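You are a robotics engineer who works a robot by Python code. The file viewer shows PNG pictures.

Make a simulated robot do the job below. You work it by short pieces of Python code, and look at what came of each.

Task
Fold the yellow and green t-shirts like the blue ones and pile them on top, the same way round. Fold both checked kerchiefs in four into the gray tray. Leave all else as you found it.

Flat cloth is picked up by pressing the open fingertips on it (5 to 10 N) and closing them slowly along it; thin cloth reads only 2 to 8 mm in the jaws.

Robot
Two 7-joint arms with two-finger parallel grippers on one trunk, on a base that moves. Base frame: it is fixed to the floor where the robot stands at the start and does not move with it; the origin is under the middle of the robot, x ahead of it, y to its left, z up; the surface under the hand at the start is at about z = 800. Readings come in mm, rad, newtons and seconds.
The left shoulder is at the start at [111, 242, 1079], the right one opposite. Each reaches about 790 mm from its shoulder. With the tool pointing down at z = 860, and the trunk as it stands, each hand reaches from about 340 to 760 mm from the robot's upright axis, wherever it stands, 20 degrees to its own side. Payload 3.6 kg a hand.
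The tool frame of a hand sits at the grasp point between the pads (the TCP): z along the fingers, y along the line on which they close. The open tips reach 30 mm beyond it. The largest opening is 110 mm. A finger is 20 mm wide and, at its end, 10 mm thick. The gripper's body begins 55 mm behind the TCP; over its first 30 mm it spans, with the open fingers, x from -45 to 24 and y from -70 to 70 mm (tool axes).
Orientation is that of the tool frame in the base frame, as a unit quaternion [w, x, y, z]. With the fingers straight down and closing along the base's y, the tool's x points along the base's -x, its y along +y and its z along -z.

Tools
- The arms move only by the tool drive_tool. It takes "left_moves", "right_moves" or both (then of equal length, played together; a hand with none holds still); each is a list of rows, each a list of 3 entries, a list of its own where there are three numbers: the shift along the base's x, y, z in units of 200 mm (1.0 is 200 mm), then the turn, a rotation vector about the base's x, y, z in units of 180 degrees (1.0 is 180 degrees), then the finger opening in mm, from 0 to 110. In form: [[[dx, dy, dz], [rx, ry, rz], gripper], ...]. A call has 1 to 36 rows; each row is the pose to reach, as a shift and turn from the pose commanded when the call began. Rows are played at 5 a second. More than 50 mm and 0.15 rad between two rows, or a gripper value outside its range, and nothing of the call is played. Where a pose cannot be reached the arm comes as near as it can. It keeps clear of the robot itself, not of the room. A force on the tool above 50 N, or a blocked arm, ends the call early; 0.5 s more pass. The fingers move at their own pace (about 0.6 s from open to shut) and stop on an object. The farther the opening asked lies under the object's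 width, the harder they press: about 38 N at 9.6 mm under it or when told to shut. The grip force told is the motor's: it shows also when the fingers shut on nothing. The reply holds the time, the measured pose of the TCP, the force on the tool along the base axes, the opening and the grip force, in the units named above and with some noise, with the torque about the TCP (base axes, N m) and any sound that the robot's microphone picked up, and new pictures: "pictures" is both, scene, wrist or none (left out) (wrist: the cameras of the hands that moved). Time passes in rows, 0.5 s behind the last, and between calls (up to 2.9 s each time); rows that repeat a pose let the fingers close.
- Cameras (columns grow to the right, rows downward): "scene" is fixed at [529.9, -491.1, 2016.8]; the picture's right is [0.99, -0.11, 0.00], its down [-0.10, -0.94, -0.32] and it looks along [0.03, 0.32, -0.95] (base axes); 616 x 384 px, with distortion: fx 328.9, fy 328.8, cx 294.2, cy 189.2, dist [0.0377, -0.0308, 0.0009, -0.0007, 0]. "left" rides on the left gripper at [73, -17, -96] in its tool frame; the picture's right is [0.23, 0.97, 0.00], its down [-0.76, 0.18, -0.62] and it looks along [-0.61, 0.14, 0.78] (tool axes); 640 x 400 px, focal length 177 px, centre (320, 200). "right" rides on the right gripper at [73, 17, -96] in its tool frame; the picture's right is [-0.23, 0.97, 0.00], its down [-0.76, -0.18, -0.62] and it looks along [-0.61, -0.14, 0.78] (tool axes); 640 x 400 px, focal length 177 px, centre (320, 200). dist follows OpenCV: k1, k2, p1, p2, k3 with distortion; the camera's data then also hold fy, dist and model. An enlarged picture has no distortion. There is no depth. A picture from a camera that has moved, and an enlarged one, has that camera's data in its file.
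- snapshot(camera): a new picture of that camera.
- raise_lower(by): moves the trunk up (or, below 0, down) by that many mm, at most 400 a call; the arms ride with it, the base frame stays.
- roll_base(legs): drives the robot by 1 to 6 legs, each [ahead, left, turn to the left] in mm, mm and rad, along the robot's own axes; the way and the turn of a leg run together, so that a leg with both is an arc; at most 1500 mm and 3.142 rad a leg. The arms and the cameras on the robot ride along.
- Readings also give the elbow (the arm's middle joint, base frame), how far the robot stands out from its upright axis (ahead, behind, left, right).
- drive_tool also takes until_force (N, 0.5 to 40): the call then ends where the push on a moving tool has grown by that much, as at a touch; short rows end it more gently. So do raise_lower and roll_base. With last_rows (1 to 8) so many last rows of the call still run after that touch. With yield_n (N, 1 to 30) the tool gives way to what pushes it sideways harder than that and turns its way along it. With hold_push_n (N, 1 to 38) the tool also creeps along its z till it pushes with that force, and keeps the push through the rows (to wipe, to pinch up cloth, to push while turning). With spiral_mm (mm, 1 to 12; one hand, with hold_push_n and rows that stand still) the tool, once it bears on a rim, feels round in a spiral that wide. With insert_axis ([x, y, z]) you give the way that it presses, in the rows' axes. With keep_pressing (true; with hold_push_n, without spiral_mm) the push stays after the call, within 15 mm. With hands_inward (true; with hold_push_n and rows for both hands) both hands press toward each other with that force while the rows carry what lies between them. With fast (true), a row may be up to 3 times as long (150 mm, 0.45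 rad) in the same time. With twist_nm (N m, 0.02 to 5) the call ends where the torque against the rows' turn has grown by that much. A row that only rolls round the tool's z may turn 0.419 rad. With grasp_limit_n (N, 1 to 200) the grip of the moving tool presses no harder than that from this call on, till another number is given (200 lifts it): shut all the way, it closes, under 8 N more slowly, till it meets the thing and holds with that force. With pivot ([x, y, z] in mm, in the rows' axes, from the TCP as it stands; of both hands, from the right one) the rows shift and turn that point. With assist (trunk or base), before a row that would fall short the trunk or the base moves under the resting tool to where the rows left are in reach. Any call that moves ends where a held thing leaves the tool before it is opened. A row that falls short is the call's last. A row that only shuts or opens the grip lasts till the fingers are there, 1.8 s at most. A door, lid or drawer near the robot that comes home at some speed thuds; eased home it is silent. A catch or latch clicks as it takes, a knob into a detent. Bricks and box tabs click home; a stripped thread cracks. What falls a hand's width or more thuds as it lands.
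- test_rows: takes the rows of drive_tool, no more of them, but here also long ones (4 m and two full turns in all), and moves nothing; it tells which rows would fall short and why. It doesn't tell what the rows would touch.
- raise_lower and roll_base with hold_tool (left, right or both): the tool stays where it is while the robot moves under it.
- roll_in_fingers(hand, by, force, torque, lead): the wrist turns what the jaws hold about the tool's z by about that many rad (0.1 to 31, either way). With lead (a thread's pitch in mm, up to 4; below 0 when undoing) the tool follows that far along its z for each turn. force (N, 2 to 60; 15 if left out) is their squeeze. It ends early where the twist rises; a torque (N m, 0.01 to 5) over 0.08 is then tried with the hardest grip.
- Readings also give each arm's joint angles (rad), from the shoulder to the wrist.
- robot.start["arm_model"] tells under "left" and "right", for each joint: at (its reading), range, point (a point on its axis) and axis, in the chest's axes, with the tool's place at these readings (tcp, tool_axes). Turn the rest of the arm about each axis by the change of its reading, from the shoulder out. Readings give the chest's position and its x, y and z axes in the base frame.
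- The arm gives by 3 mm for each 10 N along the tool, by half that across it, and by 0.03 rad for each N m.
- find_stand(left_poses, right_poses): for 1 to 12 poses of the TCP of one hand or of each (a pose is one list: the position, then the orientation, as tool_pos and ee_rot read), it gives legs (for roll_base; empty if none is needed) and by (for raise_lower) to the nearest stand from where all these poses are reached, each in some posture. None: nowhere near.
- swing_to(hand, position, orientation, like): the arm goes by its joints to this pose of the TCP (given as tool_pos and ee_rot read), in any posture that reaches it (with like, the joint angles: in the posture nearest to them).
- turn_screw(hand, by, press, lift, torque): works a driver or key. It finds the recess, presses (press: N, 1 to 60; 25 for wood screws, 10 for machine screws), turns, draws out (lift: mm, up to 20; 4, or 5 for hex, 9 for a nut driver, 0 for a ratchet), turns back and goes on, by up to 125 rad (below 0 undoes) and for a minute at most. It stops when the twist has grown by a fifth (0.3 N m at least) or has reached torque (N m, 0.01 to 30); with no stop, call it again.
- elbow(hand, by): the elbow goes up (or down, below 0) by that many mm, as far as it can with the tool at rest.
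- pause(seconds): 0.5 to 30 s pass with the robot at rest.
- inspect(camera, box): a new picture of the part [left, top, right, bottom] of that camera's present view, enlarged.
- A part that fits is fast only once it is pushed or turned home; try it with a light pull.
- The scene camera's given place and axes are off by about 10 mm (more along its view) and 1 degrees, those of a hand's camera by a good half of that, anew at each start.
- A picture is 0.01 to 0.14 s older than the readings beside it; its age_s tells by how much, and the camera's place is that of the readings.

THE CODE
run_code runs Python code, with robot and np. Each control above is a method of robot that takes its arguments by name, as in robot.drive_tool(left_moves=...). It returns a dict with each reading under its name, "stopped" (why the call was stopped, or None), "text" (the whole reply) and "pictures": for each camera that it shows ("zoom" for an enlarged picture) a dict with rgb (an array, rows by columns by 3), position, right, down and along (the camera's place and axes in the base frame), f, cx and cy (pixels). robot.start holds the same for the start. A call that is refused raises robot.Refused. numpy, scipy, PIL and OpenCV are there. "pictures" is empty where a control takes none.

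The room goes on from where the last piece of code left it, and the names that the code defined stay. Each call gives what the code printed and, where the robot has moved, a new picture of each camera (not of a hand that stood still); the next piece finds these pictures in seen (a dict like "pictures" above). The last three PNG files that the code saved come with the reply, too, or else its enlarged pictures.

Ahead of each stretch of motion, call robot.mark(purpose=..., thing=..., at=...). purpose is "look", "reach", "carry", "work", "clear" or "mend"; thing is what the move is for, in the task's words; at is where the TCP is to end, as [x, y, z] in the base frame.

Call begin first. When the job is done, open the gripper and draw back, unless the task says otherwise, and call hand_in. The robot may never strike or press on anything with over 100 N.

Request:
begin()

```text
The code runs in /workdir/runs/start0.
time_s: 0.0
left_tool_pos: [312.9, 370.2, 971.2]
left_ee_rot: [-0.003, -0.002, 1.0, -0.002]
left_ft_force: [0.0, 0.0, 0.0]
left_moment: [0.0, 0.0, 0.0]
left_opening: 110.0
left_grip_force: 0.1
left_joint angles: [-0.295, 1.44, 0.976, 2.47, 2.815, -2.48, 1.829]
left_elbow: [116.1, 553.8, 1056.9]
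right_tool_pos: [449.9, 50.0, 1024.3]
right_ee_rot: [-0.003, -0.004, 1.0, -0.001]
right_ft_force: [0.0, 0.0, 0.0]
right_moment: [0.0, 0.0, 0.0]
right_opening: 110.0
right_grip_force: 0.1
right_joint angles: [2.222, 0.072, -1.588, 1.564, -1.801, 1.934, -2.286]
right_elbow: [399.8, -234.9, 1200.0]
trunk travel left (down, up): [-198.0, 566.0]
robot x, y, heading: [1.2, 2.6, 0.002]
stands out: [510.0, 270.0, 620.0, 300.0]
chest position: [91.9, 0.0, 1084.5]
chest axes: [[0.967, -0.0001, -0.2547], [0.0, 1.0, -0.0002], [0.2547, 0.0002, 0.967]]
at 0 s; pictures: scene, right, left
```

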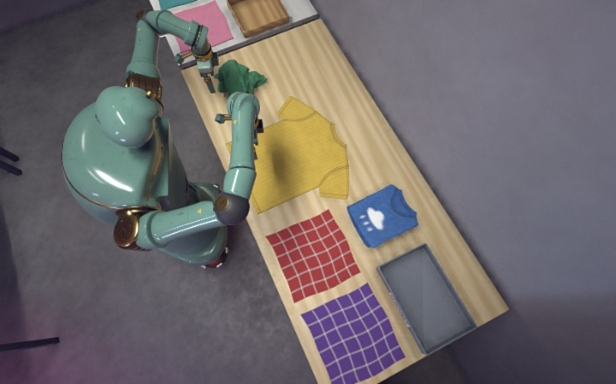

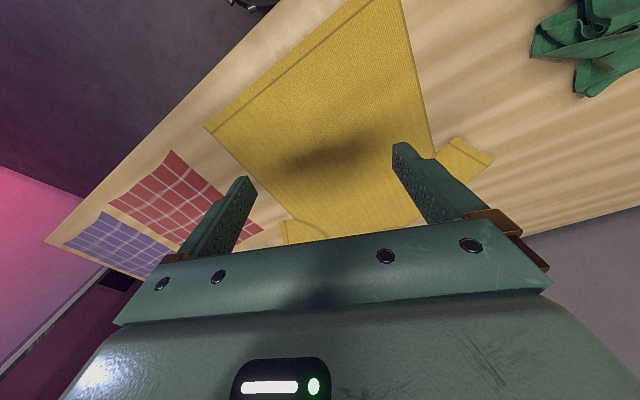

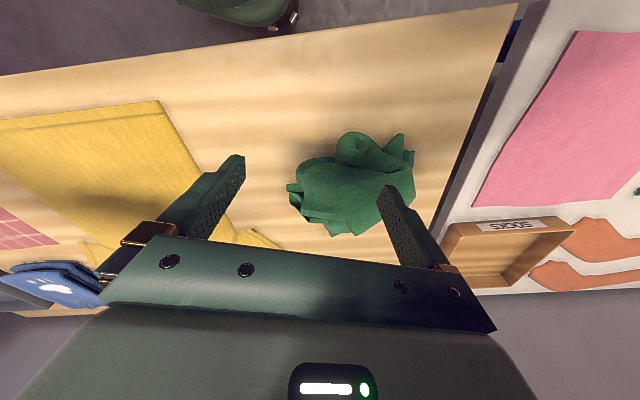

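```python
from PIL import Image
import cv2, json
print(robot.start.keys())
for k,v in robot.start['pictures'].items():
    print(k,{a:(b if a!='rgb' else b.shape) for a,b in v.items()})
z=robot.inspect(camera='scene',box=[330,170,440,260]); print(z['text'])
z=robot.inspect(camera='scene',box=[220,80,380,230])
z=robot.inspect(camera='scene',box=[250,190,510,384])
print(robot.start['arm_model'])
```

```text
dict_keys(['stopped', 'text', 'time_s', 'left_tool_pos', 'left_ee_rot', 'left_ft_force', 'left_moment', 'left_opening', 'left_grip_force', 'left_joint angles', 'left_elbow', 'right_tool_pos', 'right_ee_rot', 'right_ft_force', 'right_moment', 'right_opening', 'right_grip_force', 'right_joint angles', 'right_elbow', 'trunk travel left (down, up)', 'robot x, y, heading', 'stands out', 'chest position', 'chest axes', 'pictures', 'arm_model'])
scene {'position': array([ 529.9, -491.1, 2016.8]), 'right': array([ 0.9943, -0.1069,  0.    ]), 'down': array([-0.1013, -0.9418, -0.3206]), 'along': array([ 0.0343,  0.3187, -0.9472]), 'f': 328.9, 'cx': 294.2, 'cy': 189.2, 'fy': 328.8, 'dist': array([ 0.0377, -0.0308,  0.0009, -0.0007,  0.    ]), 'model': 'radial', 'age_s': 0.121, 'rgb': (384, 616, 3)}
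right {'position': array([ 377.8,   65.7, 1119.7]), 'right': array([ 0.2197,  0.9755, -0.0011]), 'down': array([ 0.7654, -0.1717,  0.6202]), 'along': array([ 0.6049, -0.1371, -0.7845]), 'f': 176.8, 'cx': 320.0, 'cy': 200.0, 'age_s': 0.039, 'rgb': (400, 640, 3)}
left {'position': array([ 240.5,  352.7, 1067.4]), 'right': array([-0.2296,  0.9733, -0.001 ]), 'down': array([0.7654, 0.1811, 0.6176]), 'along': array([ 0.6012,  0.141 , -0.7865]), 'f': 176.8, 'cx': 320.0, 'cy': 200.0, 'age_s': 0.033, 'rgb': (400, 640, 3)}
4.29 times; it has an f, cx and cy of its own
{'left': {'at': [-0.29479, 1.44025, 0.97634, 2.46999, 2.81469, -2.47941, 1.82858], 'range': [[-1.15192, 2.96706], [-0.40143, 2.56563], [-2.56563, 2.56563], [0.03491, 2.51327], [-2.86234, 2.86234], [-2.86234, 2.86234], [-3.00197, 3.00197]], 'point': [[19.3, 173.4, 0.2], [19.3, 241.5, 0.2], [15.8, 334.3, -11.4], [30.1, 554.0, -20.4], [94.2, 509.1, 36.3], [194.4, 370.2, 131.4], [208.0, 370.0, 78.1]], 'axis': [[0.0001, -1.0, -0.0002], [0.957, 0.0001, -0.2901], [0.0378, -0.9915, 0.1244], [0.6317, -0.0727, -0.7718], [-0.5114, 0.7091, -0.4855], [-0.9359, 0.2192, 0.2758], [-0.2482, 0.003, 0.9687]], 'slides': [False, False, False, False, False, False, False], 'tcp': [241.5, 369.6, -52.7], 'tool_axes': [[-0.9687, -0.0035, -0.2482], [-0.0027, 1.0, -0.0038], [0.2482, -0.003, -0.9687]]}, 'right': {'at': [2.22268, 0.07156, -1.5879, 1.56329, -1.80048, 1.9333, -2.28621], 'range': [[-1.15192, 2.96706], [-0.40143, 2.56563], [-2.56563, 2.56563], [0.03491, 2.51327], [-2.86234, 2.86234], [-2.86234, 2.86234], [-3.00197, 3.00197]], 'point': [[19.4, -173.9, 0.1], [19.4, -241.9, 0.1], [93.5, -248.6, 56.8], [268.6, -235.2, 189.9], [298.4, -145.6, 210.7], [312.8, 49.6, 217.5], [326.6, 49.5, 164.2]], 'axis': [[0.0001, -1.0, -0.0002], [0.6071,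 0.0002, -0.7946], [0.7926, -0.0715, 0.6055], [-0.606, 0.0169, 0.7953], [0.0731, 0.9967, 0.0345], [-0.5119, 0.5618, -0.6498], [0.251, -0.0007, -0.968]], 'slides': [False, False, False, False, False, False, False], 'tcp': [360.4, 49.5, 33.6], 'tool_axes': [[-0.968, -0.0089, -0.251], [-0.0084, 1.0, -0.0029], [0.251, -0.0007, -0.968]]}}
at 0 s; pictures: 002_zoom.png, 003_zoom.png, 004_zoom.png
```

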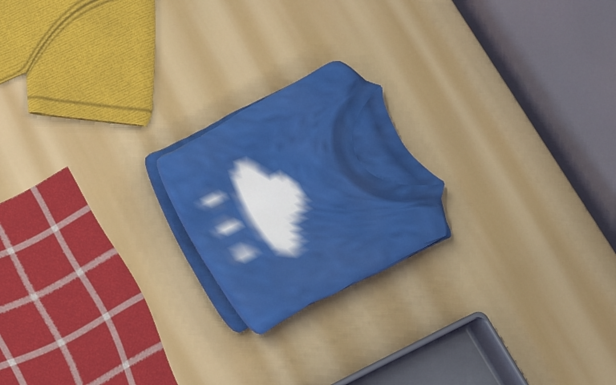

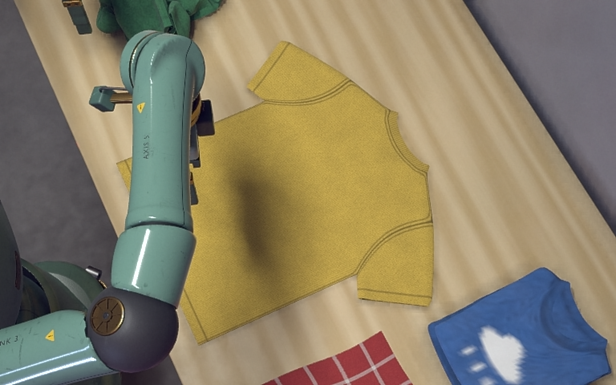

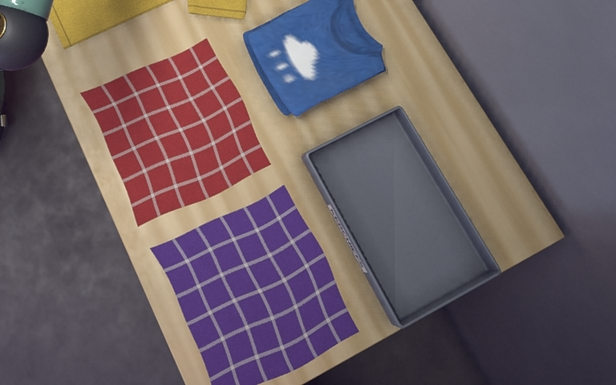

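```python
from PIL import Image, ImageDraw
from scipy.spatial.transform import Rotation as R
def proj(pic,P):
    P=np.asarray(P,float); d=P-pic['position']
    x=d@pic['right']; y=d@pic['down']; z=d@pic['along']
    z=np.where(z>1,z,np.nan)
    x=x/z;y=y/z
    if 'dist' in pic and pic['dist'] is not None:
        k1,k2,p1,p2,k3=pic['dist']; r2=x*x+y*y
        s=1+k1*r2+k2*r2**2+k3*r2**3
        x,y=x*s+2*p1*x*y+p2*(r2+2*x*x), y*s+p1*(r2+2*y*y)+2*p2*x*y
    return np.stack([pic['cx']+pic['f']*x,pic['cy']+pic.get('fy',pic['f'])*y],-1)
def ray(pic,u,v):
    x=(u-pic['cx'])/pic['f'];y=(v-pic['cy'])/pic.get('fy',pic['f'])
    if 'dist' in pic and pic['dist'] is not None:
        K=np.eye(3); p=cv2.undistortPoints(np.array([[[x,y]]],float),K,np.array(pic['dist'],float))[0,0]; x,y=p
    d=pic['along']+x*pic['right']+y*pic['down']; return d/np.linalg.norm(d)
def unp(pic,u,v,z=800):
    d=ray(pic,u,v); return pic['position']+d*(z-pic['position'][2])/d[2]
def ortho(pic,x0,x1,y0,y1,z=800,s=1.0,grid=50,name=None):
    # image: x to the right, y up
    xs=np.arange(x0,x1,1/s); ys=np.arange(y1,y0,-1/s)
    X,Y=np.meshgrid(xs,ys); P=np.stack([X,Y,np.full_like(X,z,dtype=float)],-1)
    uv=np.nan_to_num(proj(pic,P),nan=-10).astype(np.float32)
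    im=cv2.remap(np.ascontiguousarray(pic['rgb']),uv[...,0],uv[...,1],cv2.INTER_CUBIC)
    if name:
        I=Image.fromarray(im); D=ImageDraw.Draw(I,'RGBA')
        if grid:
            for x in range(int(np.ceil(x0/grid)*grid),int(x1),grid):
                D.line([((x-x0)*s,0),((x-x0)*s,I.size[1])],fill=(255,255,255,50)); D.text(((x-x0)*s+2,2),str(x),fill=(255,255,255,255))
            for y in range(int(np.ceil(y0/grid)*grid),int(y1),grid):
                D.line([(0,(y1-y)*s),(I.size[0],(y1-y)*s)],fill=(255,255,255,50)); D.text((2,(y1-y)*s+2),str(y),fill=(255,255,255,255))
        I.save(name)
    return im
S0=robot.start['pictures']['scene']
ortho(S0,100,1500,-900,900,s=0.7,grid=100,name='o.png');
Image.fromarray(robot.start['pictures']['left']['rgb']).resize((1280,800),Image.BICUBIC).save('l.png')
```

```text
at 0 s; pictures: o.png, l.png
```

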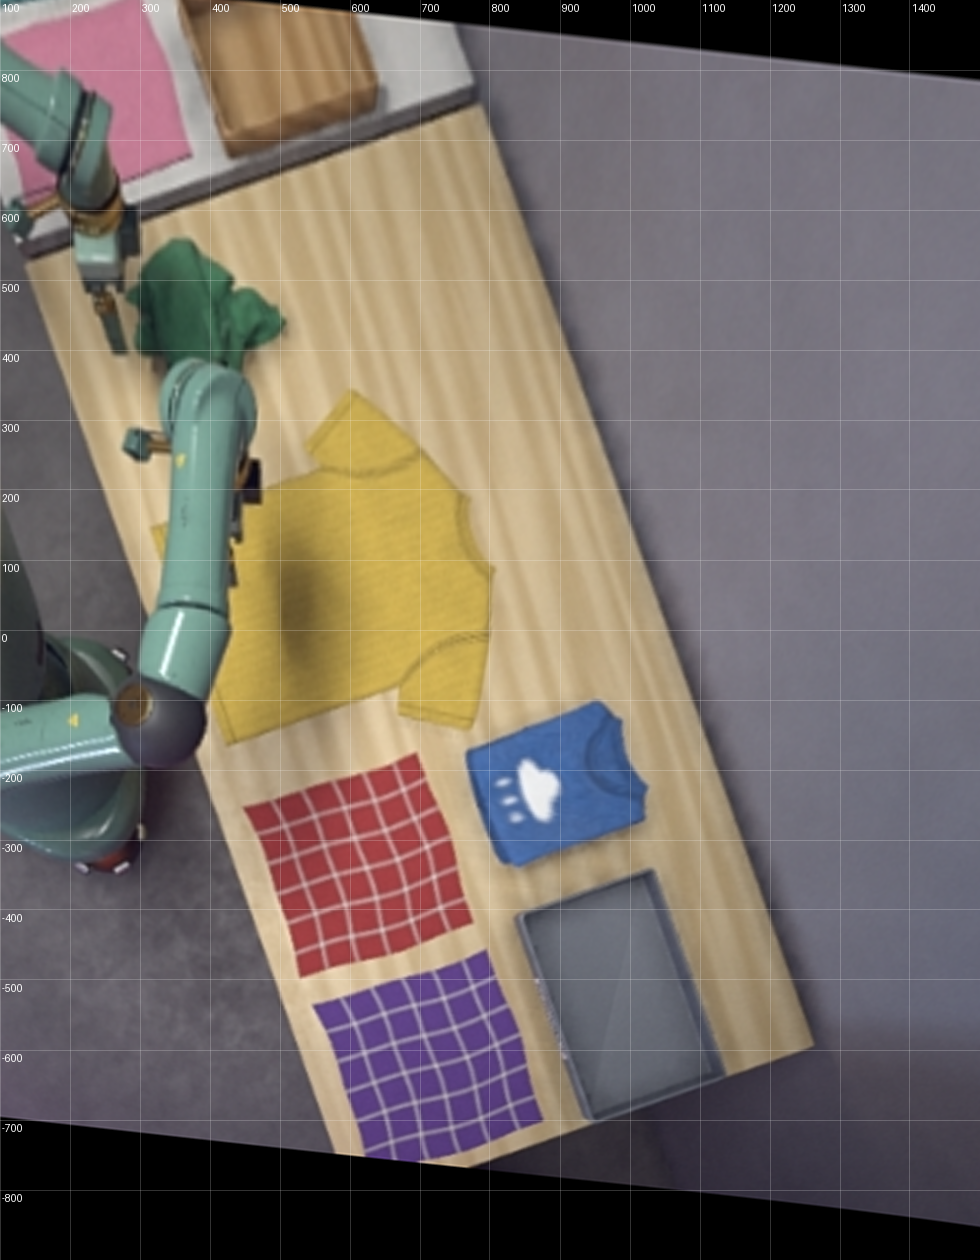

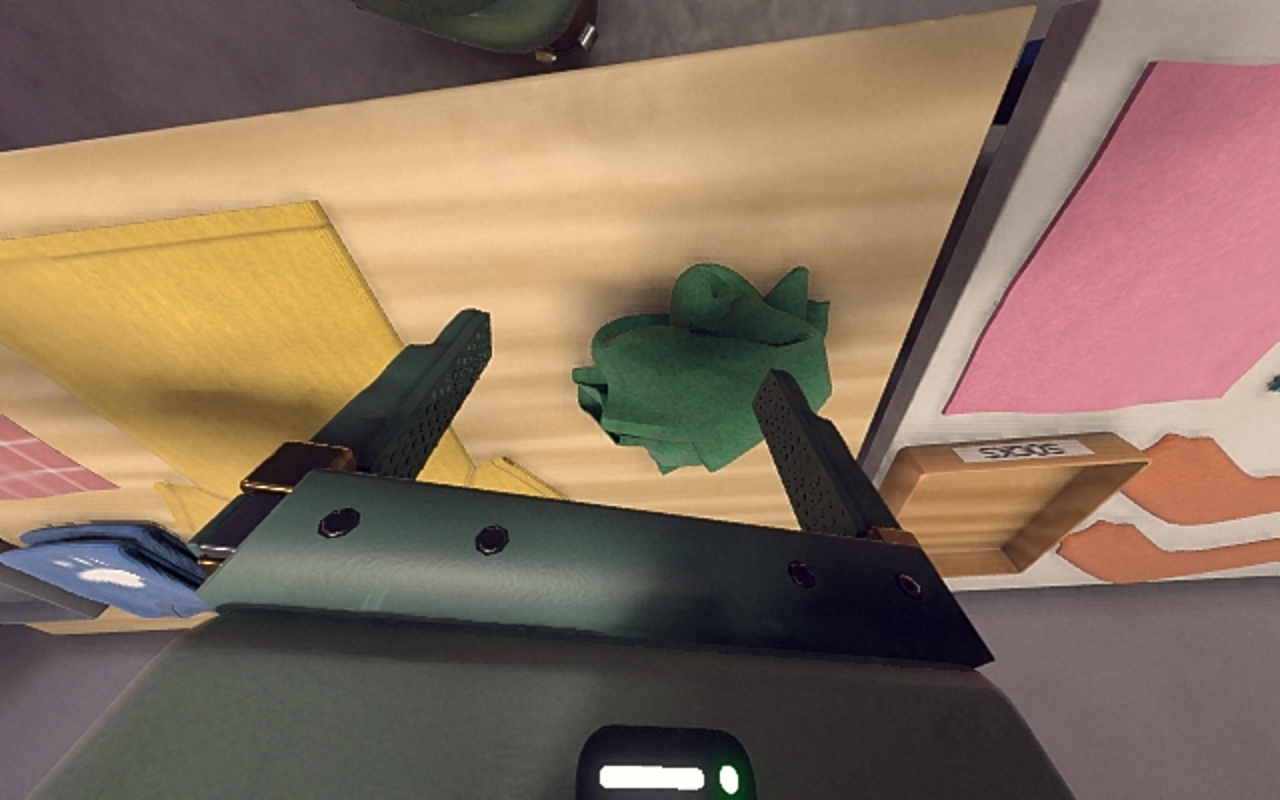

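```python
TH=np.radians(19.3)
U=np.array([np.cos(TH),np.sin(TH),0]);V=np.array([-np.sin(TH),np.cos(TH),0]);Z=np.array([0,0,1.])
def W(u,v,z=800): return u*U+v*V+z*Z
def T(p): p=np.asarray(p,float); return np.array([p@U,p@V,p[2]])
def tiles(u0,u1,v0,v1,z=800,cam='scene',zoom=3):
    base=robot.snapshot(camera=cam)['pictures'][cam]
    H,Wd=base['rgb'].shape[:2]
    uu,vv=np.meshgrid(np.linspace(u0,u1,25),np.linspace(v0,v1,25))
    P=uu[...,None]*U+vv[...,None]*V+z*Z
    px=proj(base,P).reshape(-1,2); px=px[~np.isnan(px).any(1)]
    px=px[(px[:,0]>-20)&(px[:,0]<Wd+20)&(px[:,1]>-20)&(px[:,1]<H+20)]
    l,t=np.maximum(px.min(0)-4,0); r,b=np.minimum(px.max(0)+4,[Wd,H])
    w,h=Wd/zoom,H/zoom
    nx=max(1,int(np.ceil((r-l-w)/(w*0.9)))+1); ny=max(1,int(np.ceil((b-t-h)/(h*0.9)))+1)
    out=[base]
    for a in np.linspace(min(l,Wd-w),max(min(r,Wd)-w,min(l,Wd-w)),nx):
        for c in np.linspace(min(t,H-h),max(min(b,H)-h,min(t,H-h)),ny):
            box=[int(a),int(c),int(a+w),int(c+h)]
            if not ((px[:,0]>box[0]-15)&(px[:,0]<box[2]+15)&(px[:,1]>box[1]-15)&(px[:,1]<box[3]+15)).any(): continue
            out.append(robot.inspect(camera=cam,box=box)['pictures']['zoom'])
    return out
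def tview(pics,u0,u1,v0,v1,z=800,s=1.0,grid=50,name='t.png',marks=None):
    # robot's view: u up, v to the left
    if isinstance(pics,dict): pics=[pics]
    vs=np.arange(v1,v0,-1/s); us=np.arange(u1,u0,-1/s)
    VV,UU=np.meshgrid(vs,us); P=UU[...,None]*U+VV[...,None]*V+z*Z
    im=np.zeros(P.shape[:2]+(3,),np.uint8)
    for pic in pics:
        uv=np.nan_to_num(proj(pic,P),nan=-10).astype(np.float32)
        H,Wd=pic['rgb'].shape[:2]
        ok=(uv[...,0]>1)&(uv[...,0]<Wd-2)&(uv[...,1]>1)&(uv[...,1]<H-2)
        r=cv2.remap(np.ascontiguousarray(pic['rgb']),uv[...,0],uv[...,1],cv2.INTER_CUBIC)
        im[ok]=r[ok]
    if name:
        I=Image.fromarray(im); D=ImageDraw.Draw(I,'RGBA')
        if grid:
            for v in range(int(np.ceil(v0/grid)*grid),int(v1),grid):
                x=(v1-v)*s; D.line([(x,0),(x,I.size[1])],fill=(255,255,255,45)); D.text((x+2,2),str(v),fill=(255,255,255,255),stroke_width=1,stroke_fill=(0,0,0))
            for u in range(int(np.ceil(u0/grid)*grid),int(u1),grid):
                y=(u1-u)*s; D.line([(0,y),(I.size[0],y)],fill=(255,255,255,45)); D.text((2,y+2),str(u),fill=(255,255,255,255),stroke_width=1,stroke_fill=(0,0,0))
        for m in (marks or []):
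            x=(v1-m[1])*s;y=(u1-m[0])*s; D.ellipse([x-3,y-3,x+3,y+3],outline=(255,0,255,255))
        I.save(name)
    return im
def top(u0,u1,v0,v1,z=800,s=1.0,zoom=3,**k):
    global lastT
    lastT=tiles(u0,u1,v0,v1,z,zoom=zoom); return tview(lastT,u0,u1,v0,v1,z,s,**k)
T0=tiles(250,1050,-1050,550,zoom=4)
print(len(T0))
tview(T0,250,1050,-1050,550,s=0.9,name='a.png');
tview(T0,600,1000,-950,-300,s=2,name='b.png');
tview([robot.start['pictures']['left']],250,1050,-650,550,s=0.9,name='c.png');
```

```text
16
at 0 s; pictures: a.png, b.png, c.png
```

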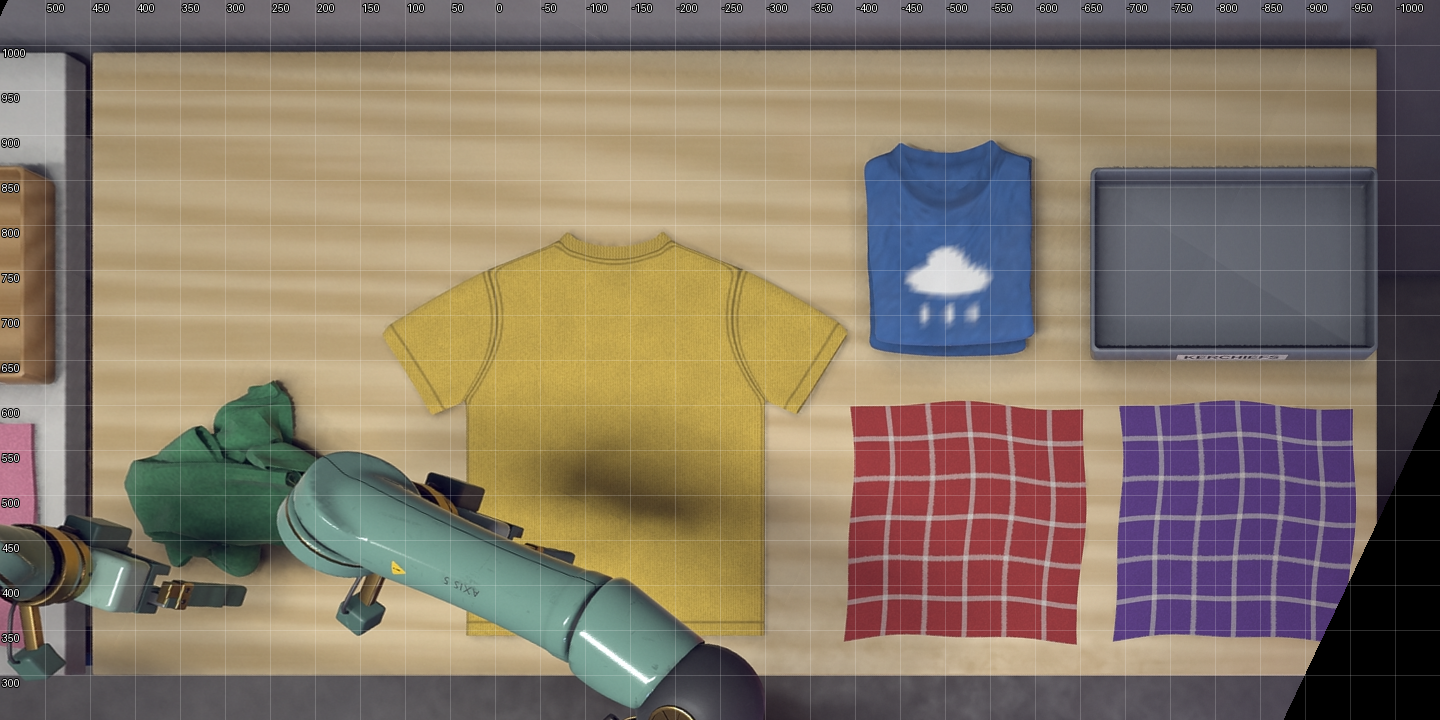

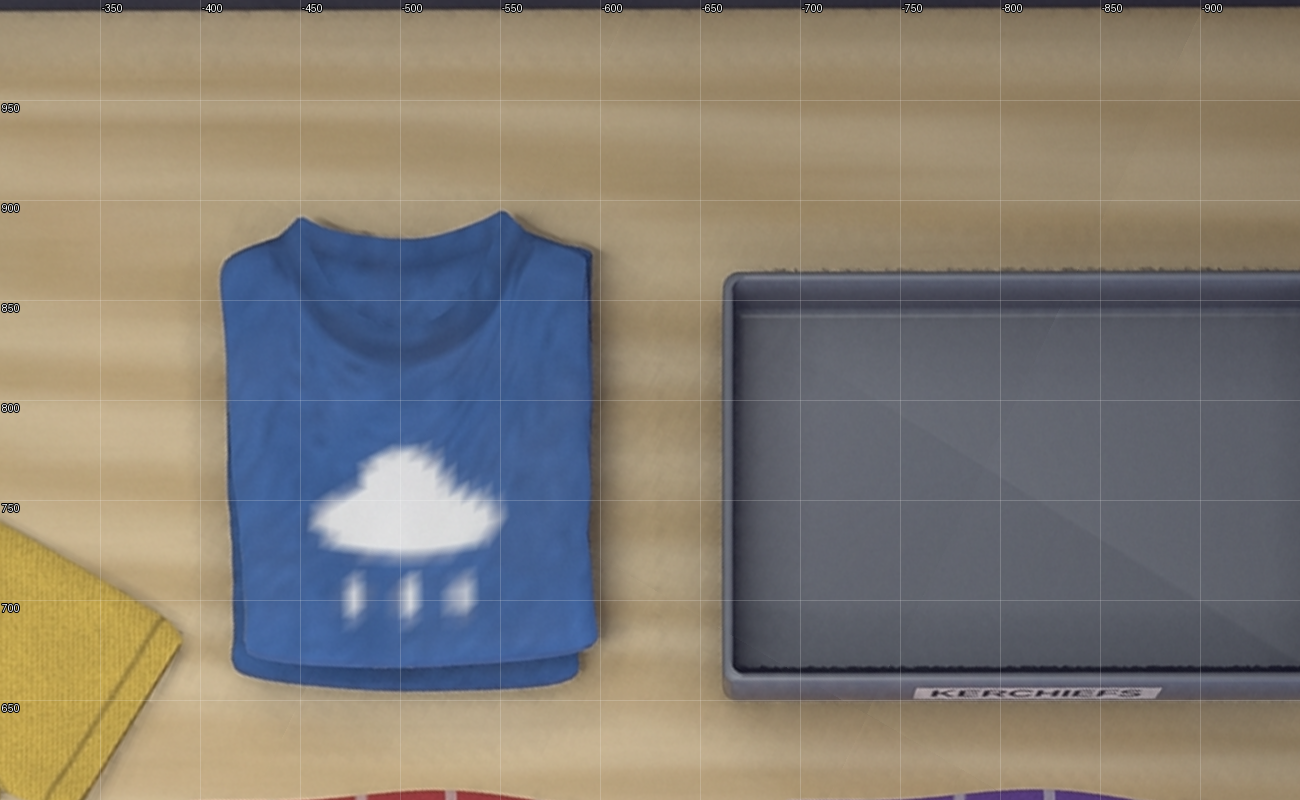

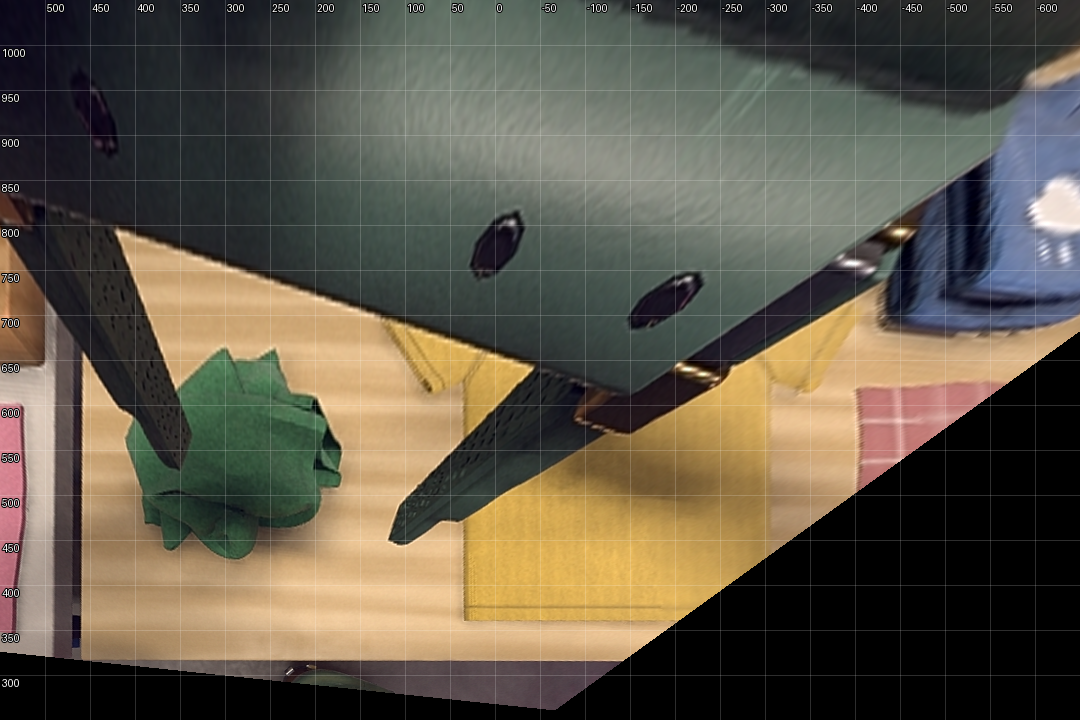

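```python
import time
tview([robot.start['pictures']['right']],250,1050,-1050,550,s=0.9,name='a.png');
z=robot.inspect(camera='left',box=[0,240,128,320])['pictures']['zoom']; Image.fromarray(z['rgb']).resize((1280,800),Image.BICUBIC).save('b.png')
z1=robot.inspect(camera='left',box=[260,120,450,240])['pictures']['zoom']
z2=robot.inspect(camera='right',box=[480,0,640,100])['pictures']['zoom']
z3=robot.inspect(camera='scene',box=[195,45,290,105])['pictures']['zoom']
z4=robot.inspect(camera='scene',box=[150,170,280,280])['pictures']['zoom']
def sheet(ims,name,cols=2,w=640,h=400):
    rows=(len(ims)+cols-1)//cols; I=Image.new('RGB',(w*cols,h*rows))
    for i,m in enumerate(ims):
        m=m['rgb'] if isinstance(m,dict) else m
        J=Image.fromarray(m); k=min(w/J.size[0],h/J.size[1]); J=J.resize((int(J.size[0]*k),int(J.size[1]*k)),Image.BICUBIC)
        I.paste(J,((i%cols)*w,(i//cols)*h))
    I.save(name)
sheet([z1,z2,z3,z4],'c.png')
```

```text
at 0 s; pictures: a.png, b.png, c.png
```

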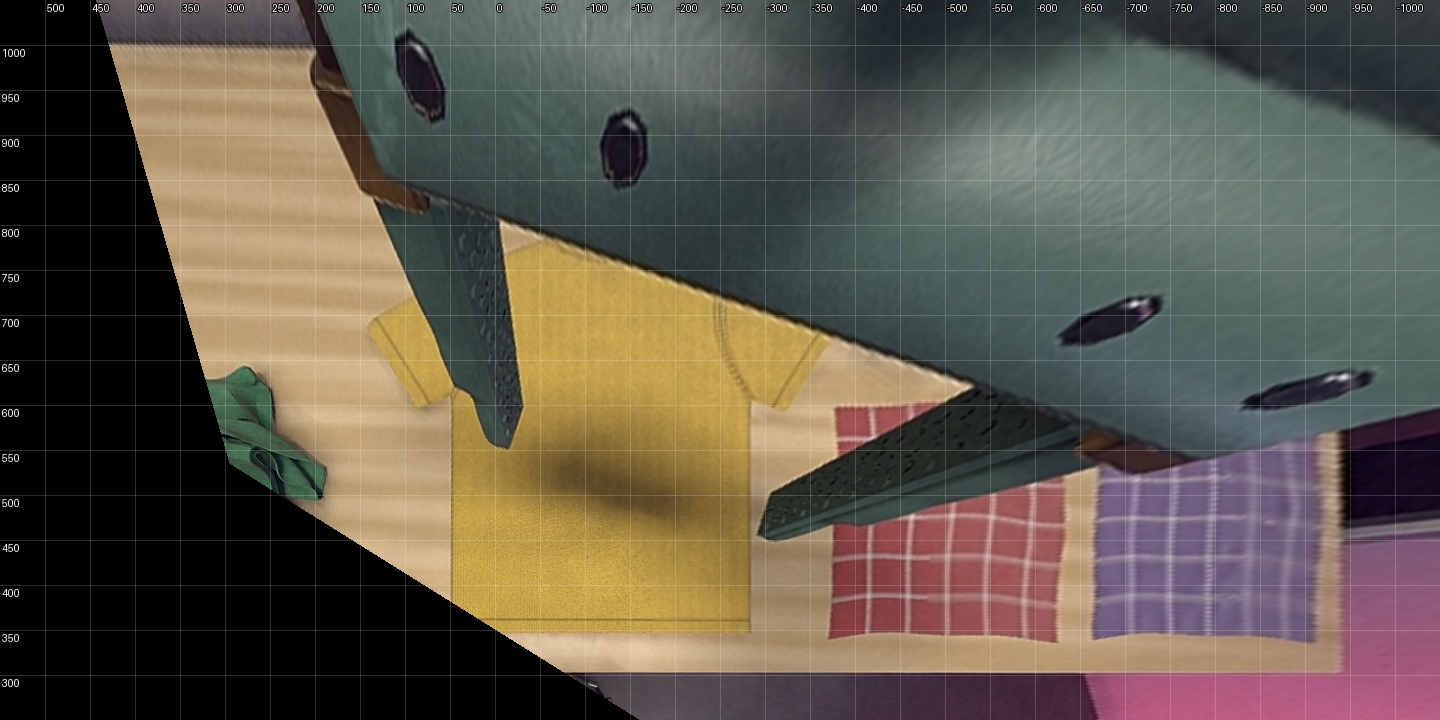

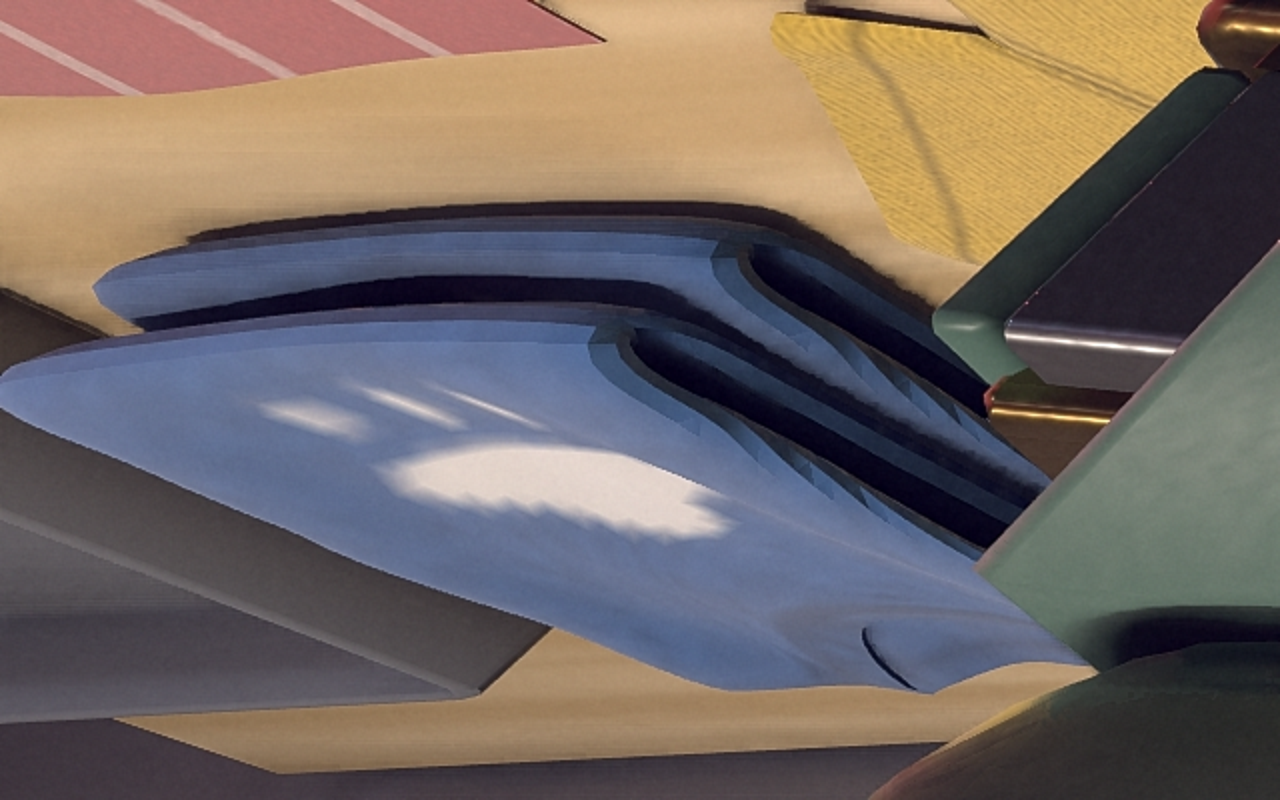

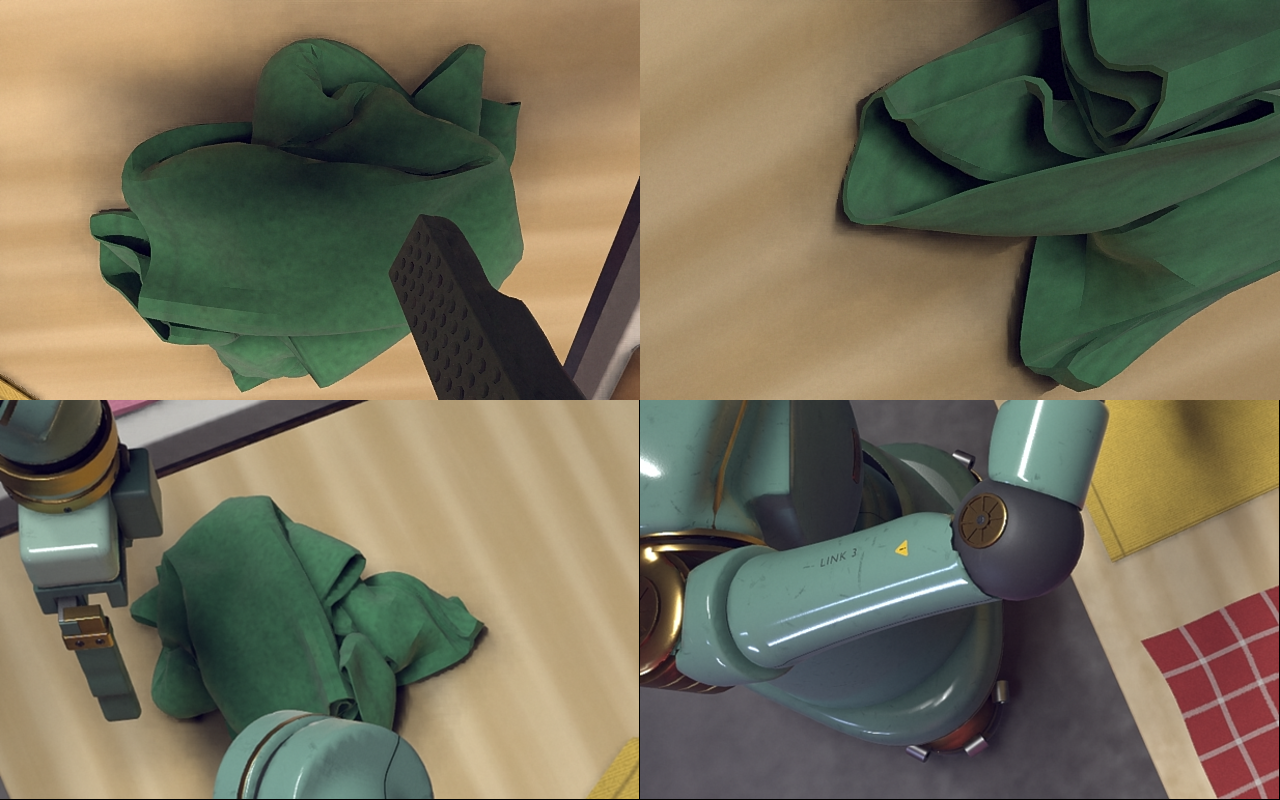

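```python
def Rq(q): return R.from_quat([q[1],q[2],q[3],q[0]])
def Q(r): q=r.as_quat(); return [q[3],q[0],q[1],q[2]]
st=robot.start
def draw(pic,pts,col=(255,0,255),lines=None):
    I=Image.fromarray(pic['rgb'].copy()); D=ImageDraw.Draw(I)
    uv=proj(pic,np.array(pts))
    for p in uv:
        if not np.isnan(p).any(): D.ellipse([p[0]-2,p[1]-2,p[0]+2,p[1]+2],outline=col)
    return np.array(I)
def tippts(st,h,w=None):
    p=np.array(st[h+'_tool_pos']);r=Rq(st[h+'_ee_rot']); w=st[h+'_opening'] if w is None else w
    L=[[x,s*(w/2+d),30] for s in(-1,1) for x in(-10,10) for d in(0,10)]
    return p+r.apply(L)
ims=[]
for h in('left','right'):
    P=tippts(st,h); uv=proj(st['pictures'][h],P); print(h,uv.round(1))
    for k in(0,1):
        c=uv[4*k:4*k+4].mean(0); z=robot.inspect(camera=h,box=[int(c[0]-48),int(c[1]-30),int(c[0]+48),int(c[1]+30)])['pictures']['zoom']
        ims.append(draw(z,P))
sheet(ims,'a.png')
ims=[]
for h in('left','right'):
    P=tippts(st,h); c=proj(S0,P).mean(0)
    z=robot.inspect(camera='scene',box=[int(c[0]-50),int(c[1]-40),int(c[0]+50),int(c[1]+22)])['pictures']['zoom']
    ims.append(draw(z,P))
sheet(ims,'b.png')
```

```text
left [[251.7 173.4]
 [238.9 171. ]
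 [251.5 150.4]
 [237.5 147.5]
 [377.6 197.5]
 [387.8 199.5]
 [387.8 179. ]
 [398.7 181.2]]
right [[263.2 197.1]
 [252.9 199.1]
 [252.9 178.4]
 [241.9 180.8]
 [390.  172.4]
 [402.9 169.8]
 [390.4 149.1]
 [404.5 146.1]]
at 0 s; pictures: a.png, b.png
```

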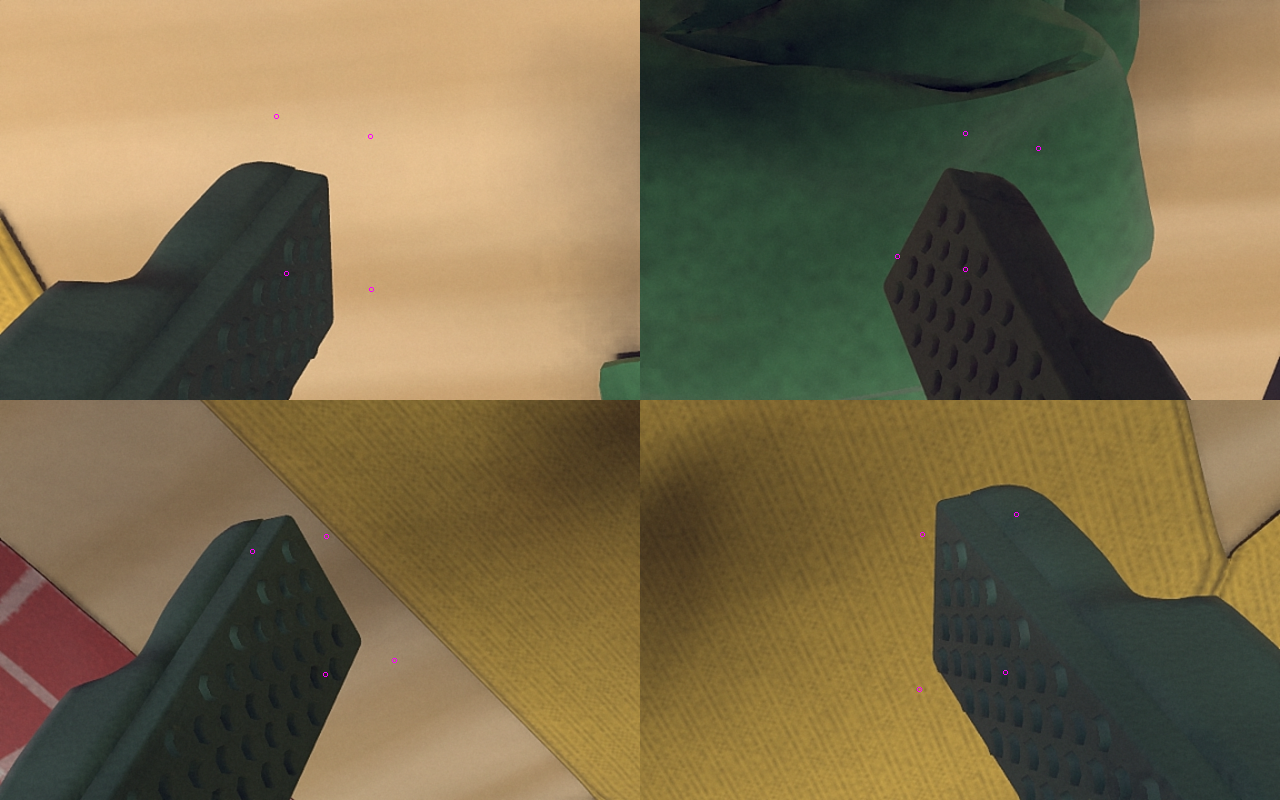

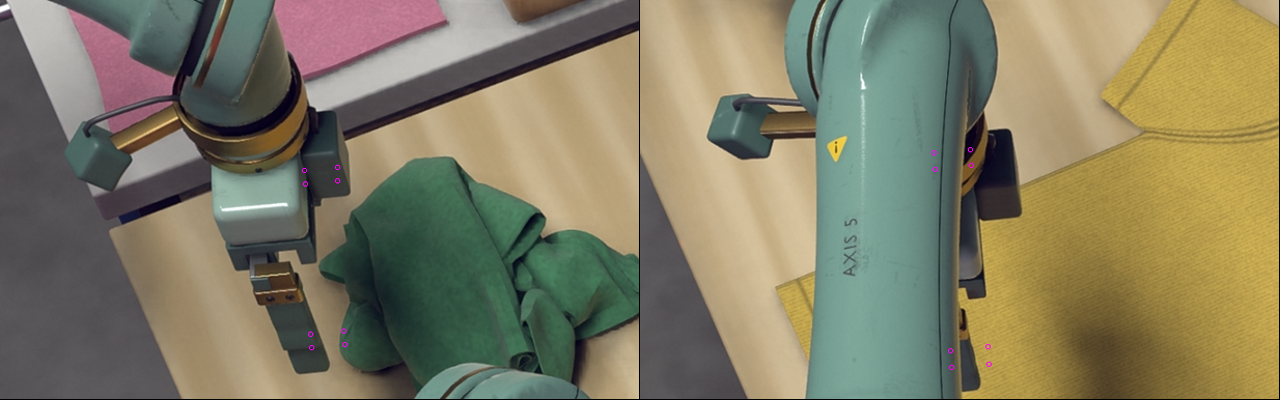

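```python
from scipy.optimize import least_squares
CAL={'scene':np.zeros(6),'left':np.zeros(6),'right':np.zeros(6)}
def cal(pic,cam,c=None,dt=np.zeros(3)):
    c=CAL[cam] if c is None else c
    M=np.stack([pic['right'],pic['down'],pic['along']],1); 
    u_,_,vt=np.linalg.svd(M); M=u_@vt
    M2=M@R.from_rotvec(c[3:]).as_matrix()
    q=dict(pic); q['position']=pic['position']+M@c[:3]+dt; q['right'],q['down'],q['along']=M2.T; return q
PL,PR=st['pictures']['left'],st['pictures']['right']
def px_from_tv(pic,x,y,s=0.9,u1=1050,v1=550): return proj(pic,W(u1-y/s,v1-x/s,800))
OBS=[] # (cam,pic,viewid,name or xyz,px,sigma)
for n,p in dict(hl=(467,635),hr=(765,635),lt=(384,334),ll=(435,415),rl=(797,414),rfl=(851,406),rnl=(844,641),rnr=(1077,644),pnl=(1113,641)).items(): OBS.append(('scene',S0,None,n,px_from_tv(S0,*p),0.4))
for n,p in dict(hl=(464,620),ll=(430,394),rl=(806,393),rfl=(858,389)).items(): OBS.append(('left',PL,'l0',n,px_from_tv(PL,*p),0.6))
for n,p in dict(hl=(451,633),hr=(751,632),lt=(367,325),ll=(420,408),rl=(783,411),rfl=(835,407),rnl=(828,639),rnr=(1058,642),pnl=(1093,640)).items(): OBS.append(('right',PR,'r0',n,px_from_tv(PR,*p),0.6))
FING=[]
k=640/96
for h,pic,L in(('left',PL,[((10,-1),(328-370,177-136)),((-10,-1),(333-371,322-289)),((10,1),(948-965,168-133)),((-10,1),(884-897,286-256))]),
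               ('right',PR,[((10,-1),(291-327,515-536)),((-10,-1),(361-394,642-660)),((10,1),(937-922,501-535)),((-10,1),(934-919,661-689))])):
    p=np.array(st[h+'_tool_pos']);r=Rq(st[h+'_ee_rot'])
    for (x,s),d in L: FING.append((h,pic,p,r,x,s,proj(pic,p+r.apply([x,55*s,30]))+np.array(d)/k))
SF=[]
for h,vid,x,d in(('left','l0',10,(297-311,373-348)),('left','l0',-10,(329-345,370-345)),('right','r0',-10,(980-989,389-364))):
    p=np.array(st[h+'_tool_pos']);r=Rq(st[h+'_ee_rot']); P=p+r.apply([x,-65,30]); SF.append((vid,P,proj(S0,P)+np.array(d)/6.16))
def solve(zt0=803,zs=5):
    names=sorted({o[3] for o in OBS}); vids=sorted({o[2] for o in OBS if o[2]}|{s[0] for s in SF})
    p0=np.array([[unp(o[1],*o[4])[:2] for o in OBS if o[3]==n][0] for n in names]).ravel()
    def un(x):
        c={'scene':x[:6],'left':x[6:12],'right':x[12:18]}; zt,fy,fz=x[18:21]
        dv=dict(zip(vids,x[21:21+3*len(vids)].reshape(-1,3))); pts=dict(zip(names,x[21+3*len(vids):].reshape(-1,2)))
        return c,zt,fy,fz,dv,pts
    def f(x):
        c,zt,fy,fz,dv,pts=un(x); r=[]
        r+=list(c['scene']/[7,7,14,.012,.012,.012])
        for h in('left','right'): r+=list(c[h]/[4,4,6,.007,.007,.007])
        r+=[(zt-zt0)/zs,fy/1.5,fz/1.0]
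        for v in dv.values(): r+=list(v/2.2)
        for cam,pic,vid,n,px,sg in OBS:
            r+=list((proj(cal(pic,cam,c[cam],dv[vid] if vid else np.zeros(3)),[*pts[n],zt])-px)/sg)
        for h,pic,p,rr,xx,s,px in FING:
            r+=list((proj(cal(pic,h,c[h]),p+rr.apply([xx*0.97,(55+fy)*s,30+fz]))-px)/0.5)
        for vid,P,px in SF: r+=list((proj(cal(S0,'scene',c['scene']),P+dv[vid])-px)/0.5)
        return np.array(r)
    x0=np.r_[np.zeros(18),zt0,0,0,np.zeros(3*len(vids)),p0]
    s=least_squares(f,x0,x_scale='jac'); c,zt,fy,fz,dv,pts=un(s.x)
    CAL.update(c); print('cost',s.cost,'zt',zt,fy,fz)
    for k_,v in c.items(): print(k_,v[:3].round(1),np.degrees(v[3:]).round(2))
    print({k_:v.round(1) for k_,v in dv.items()}); print({k_:T([*v,zt])[:2].round(0) for k_,v in pts.items()})
np.set_printoptions(suppress=True,linewidth=170,precision=3)
solve()
def top(u0,u1,v0,v1,z=803,s=1.0,zoom=3,**k):
    global lastT
    lastT=[cal(p,'scene') for p in tiles(u0-25,u1+25,v0-25,v1+25,z,zoom=zoom)]; return tview(lastT,u0,u1,v0,v1,z,s,**k)
tview([cal(p,'scene') for p in T0],250,1050,-1050,550,z=803,s=0.9,name='a.png');
```

```text
cost 9.562891431741564 zt 800.8760000075159 0.925794059629961 -0.3677905749122529
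scene [ 1.8 -3.8  8.1] [0.48 0.09 0.41]
left [ 2.8 -4.   0.7] [0.04 0.11 0.27]
right [2.4 0.9 5.1] [-0.58 -0.3  -0.07]
{'l0': array([-1.7, -0.3, -0.4]), 'r0': array([ 1.5, -0.1,  0.9])}
{'hl': array([356.,  44.]), 'hr': array([ 355., -287.]), 'll': array([603.,  78.]), 'lt': array([693., 135.]), 'pnl': array([ 345., -672.]), 'rfl': array([ 606., -384.]), 'rl': array([ 600., -324.]), 'rnl': array([ 347., -374.]), 'rnr': array([ 343., -632.])}
at 0 s; pictures: a.png
```

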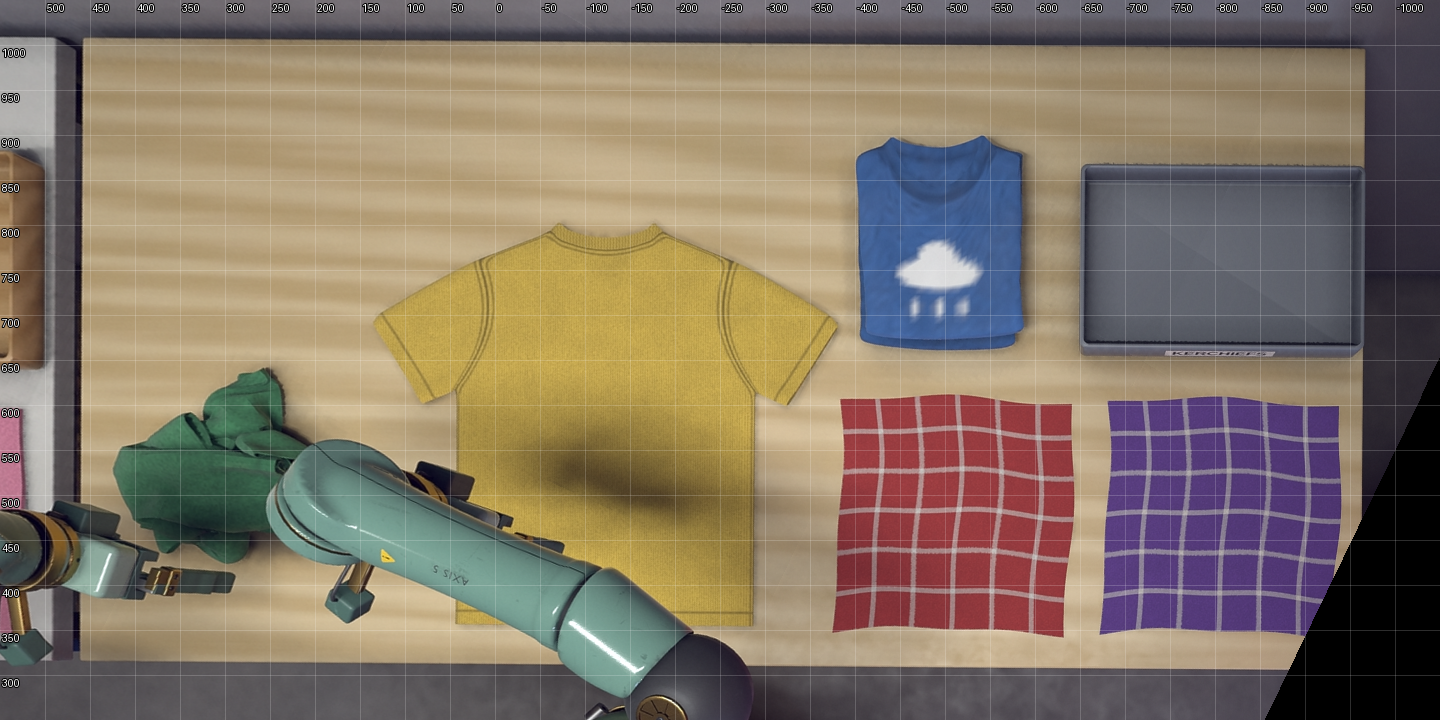

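```python
TH=np.radians(18.9)
U=np.array([np.cos(TH),np.sin(TH),0]);V=np.array([-np.sin(TH),np.cos(TH),0])
RD=R.from_quat([0,1,0,0])
def ori(yaw=0,fwd=0,side=0):
    # yaw: about z from table axes (deg). fwd: fingers point toward +u; side: fingers point toward +v
    rv=-np.radians(fwd)*V+np.radians(side)*U
    return R.from_rotvec(rv)*R.from_rotvec(Z*(TH+np.radians(yaw)))*RD
print(T(ori(0,20,0).apply([0,0,1])),T(ori(0,0,20).apply([0,0,1])))
AM=robot.start['arm_model']
def fk(h,q):
    m=AM[h]; Rm=np.eye(3); t=np.zeros(3); pts=[];axs=[]
    for i in range(7):
        a=np.array(m['axis'][i]);a=a/np.linalg.norm(a);p=np.array(m['point'][i])
        pts.append(Rm@p+t); axs.append(Rm@a)
        Ri=R.from_rotvec(a*(q[i]-m['at'][i])).as_matrix()
        t=Rm@(p-Ri@p)+t; Rm=Rm@Ri
    return Rm@np.array(m['tcp'])+t, Rm@np.array(m['tool_axes']).T, np.array(pts),np.array(axs)
def chest(st): return np.array(st['chest position']),np.array(st['chest axes']).T
def chest_at(u,v,head=0,dz=0,fx=91.9,pitch=14.75):
    Rz=R.from_rotvec(Z*(TH+np.radians(head)))
    return W(u,v,1084.5+dz)+Rz.apply([fx,0,0]),(Rz*R.from_rotvec([0,np.radians(pitch),0])).as_matrix()
def ik(h,ch,p,r,q0,it=80):
    pc=ch[1].T@(p-ch[0]); Rc=ch[1].T@r.as_matrix(); q=np.array(q0,float); rg=np.array(AM[h]['range'])
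    lo,hi=rg[:,0]+.03,rg[:,1]-.03
    for _ in range(it):
        t,Rm,pts,axs=fk(h,q); e=np.r_[(pc-t)/200,R.from_matrix(Rc@Rm.T).as_rotvec()]
        if np.abs(e).max()<1e-3: break
        J=np.vstack([np.cross(axs,t-pts).T/200,axs.T]); 
        dq=J.T@np.linalg.solve(J@J.T+2e-3*np.eye(6),e)
        act=((q<=lo+1e-6)&(dq<0))|((q>=hi-1e-6)&(dq>0))
        if act.any(): J[:,act]=0; dq=J.T@np.linalg.solve(J@J.T+2e-3*np.eye(6),e)
        q=np.clip(q+dq*min(1,0.3/np.abs(dq).max()),lo,hi)
    return q,np.linalg.norm(e[:3])*200,np.linalg.norm(e[3:]),ch[0]+pts@ch[1].T
ch=chest(st)
for h in('left','right'):
    t,Rm,pts,axs=fk(h,st[h+'_joint angles']); print(ch[0]+ch[1]@t,st[h+'_tool_pos'])
def pose(u,v,z,*a): return list(map(float,W(u,v,z)))+list(map(float,Q(ori(*a))))
r=robot.find_stand(left_poses=[pose(700,110,830),pose(700,-30,960),pose(700,-165,845)],right_poses=[pose(378,25,830),pose(378,-30,900),pose(378,-90,845)]);print(r['text'])
r=robot.find_stand(left_poses=[pose(700,-345,830),pose(700,-200,960),pose(700,-70,845)],right_poses=[pose(378,-260,830),pose(378,-200,900),pose(378,-145,845)]);print(r['text'])
r=robot.find_stand(right_poses=[pose(700,-345,830),pose(700,-200,960),pose(700,-70,845)],left_poses=[pose(378,-260,830),pose(378,-200,900),pose(378,-145,845)]);print(r['text'])
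r=robot.find_stand(right_poses=[pose(780,-190,830),pose(380,-190,845)],left_poses=[pose(780,-50,830),pose(380,-50,845)]);print(r['text'])
tview([cal(p,'scene') for p in T0],300,850,-420,200,z=802,s=2,name='a.png');
```

```text
[ 0.342  0.    -0.94 ] [ 0.     0.342 -0.94 ]
[311.918 369.615 971.814] [312.9, 370.2, 971.2]
[ 448.892   49.214 1024.899] [449.9, 50.0, 1024.3]
legs: [[0.0, 150.0, 0.0], [0.0, 0.0, -0.524]]
by: -100.0
legs: [[75.0, 0.0, 0.0], [0.0, 0.0, -0.524]]
by: 0.0
legs: [[150.0, -300.0, 0.0], [0.0, 0.0, 1.047]]
by: 0.0
legs: None
by: None
at 0 s; pictures: scene, a.png
```

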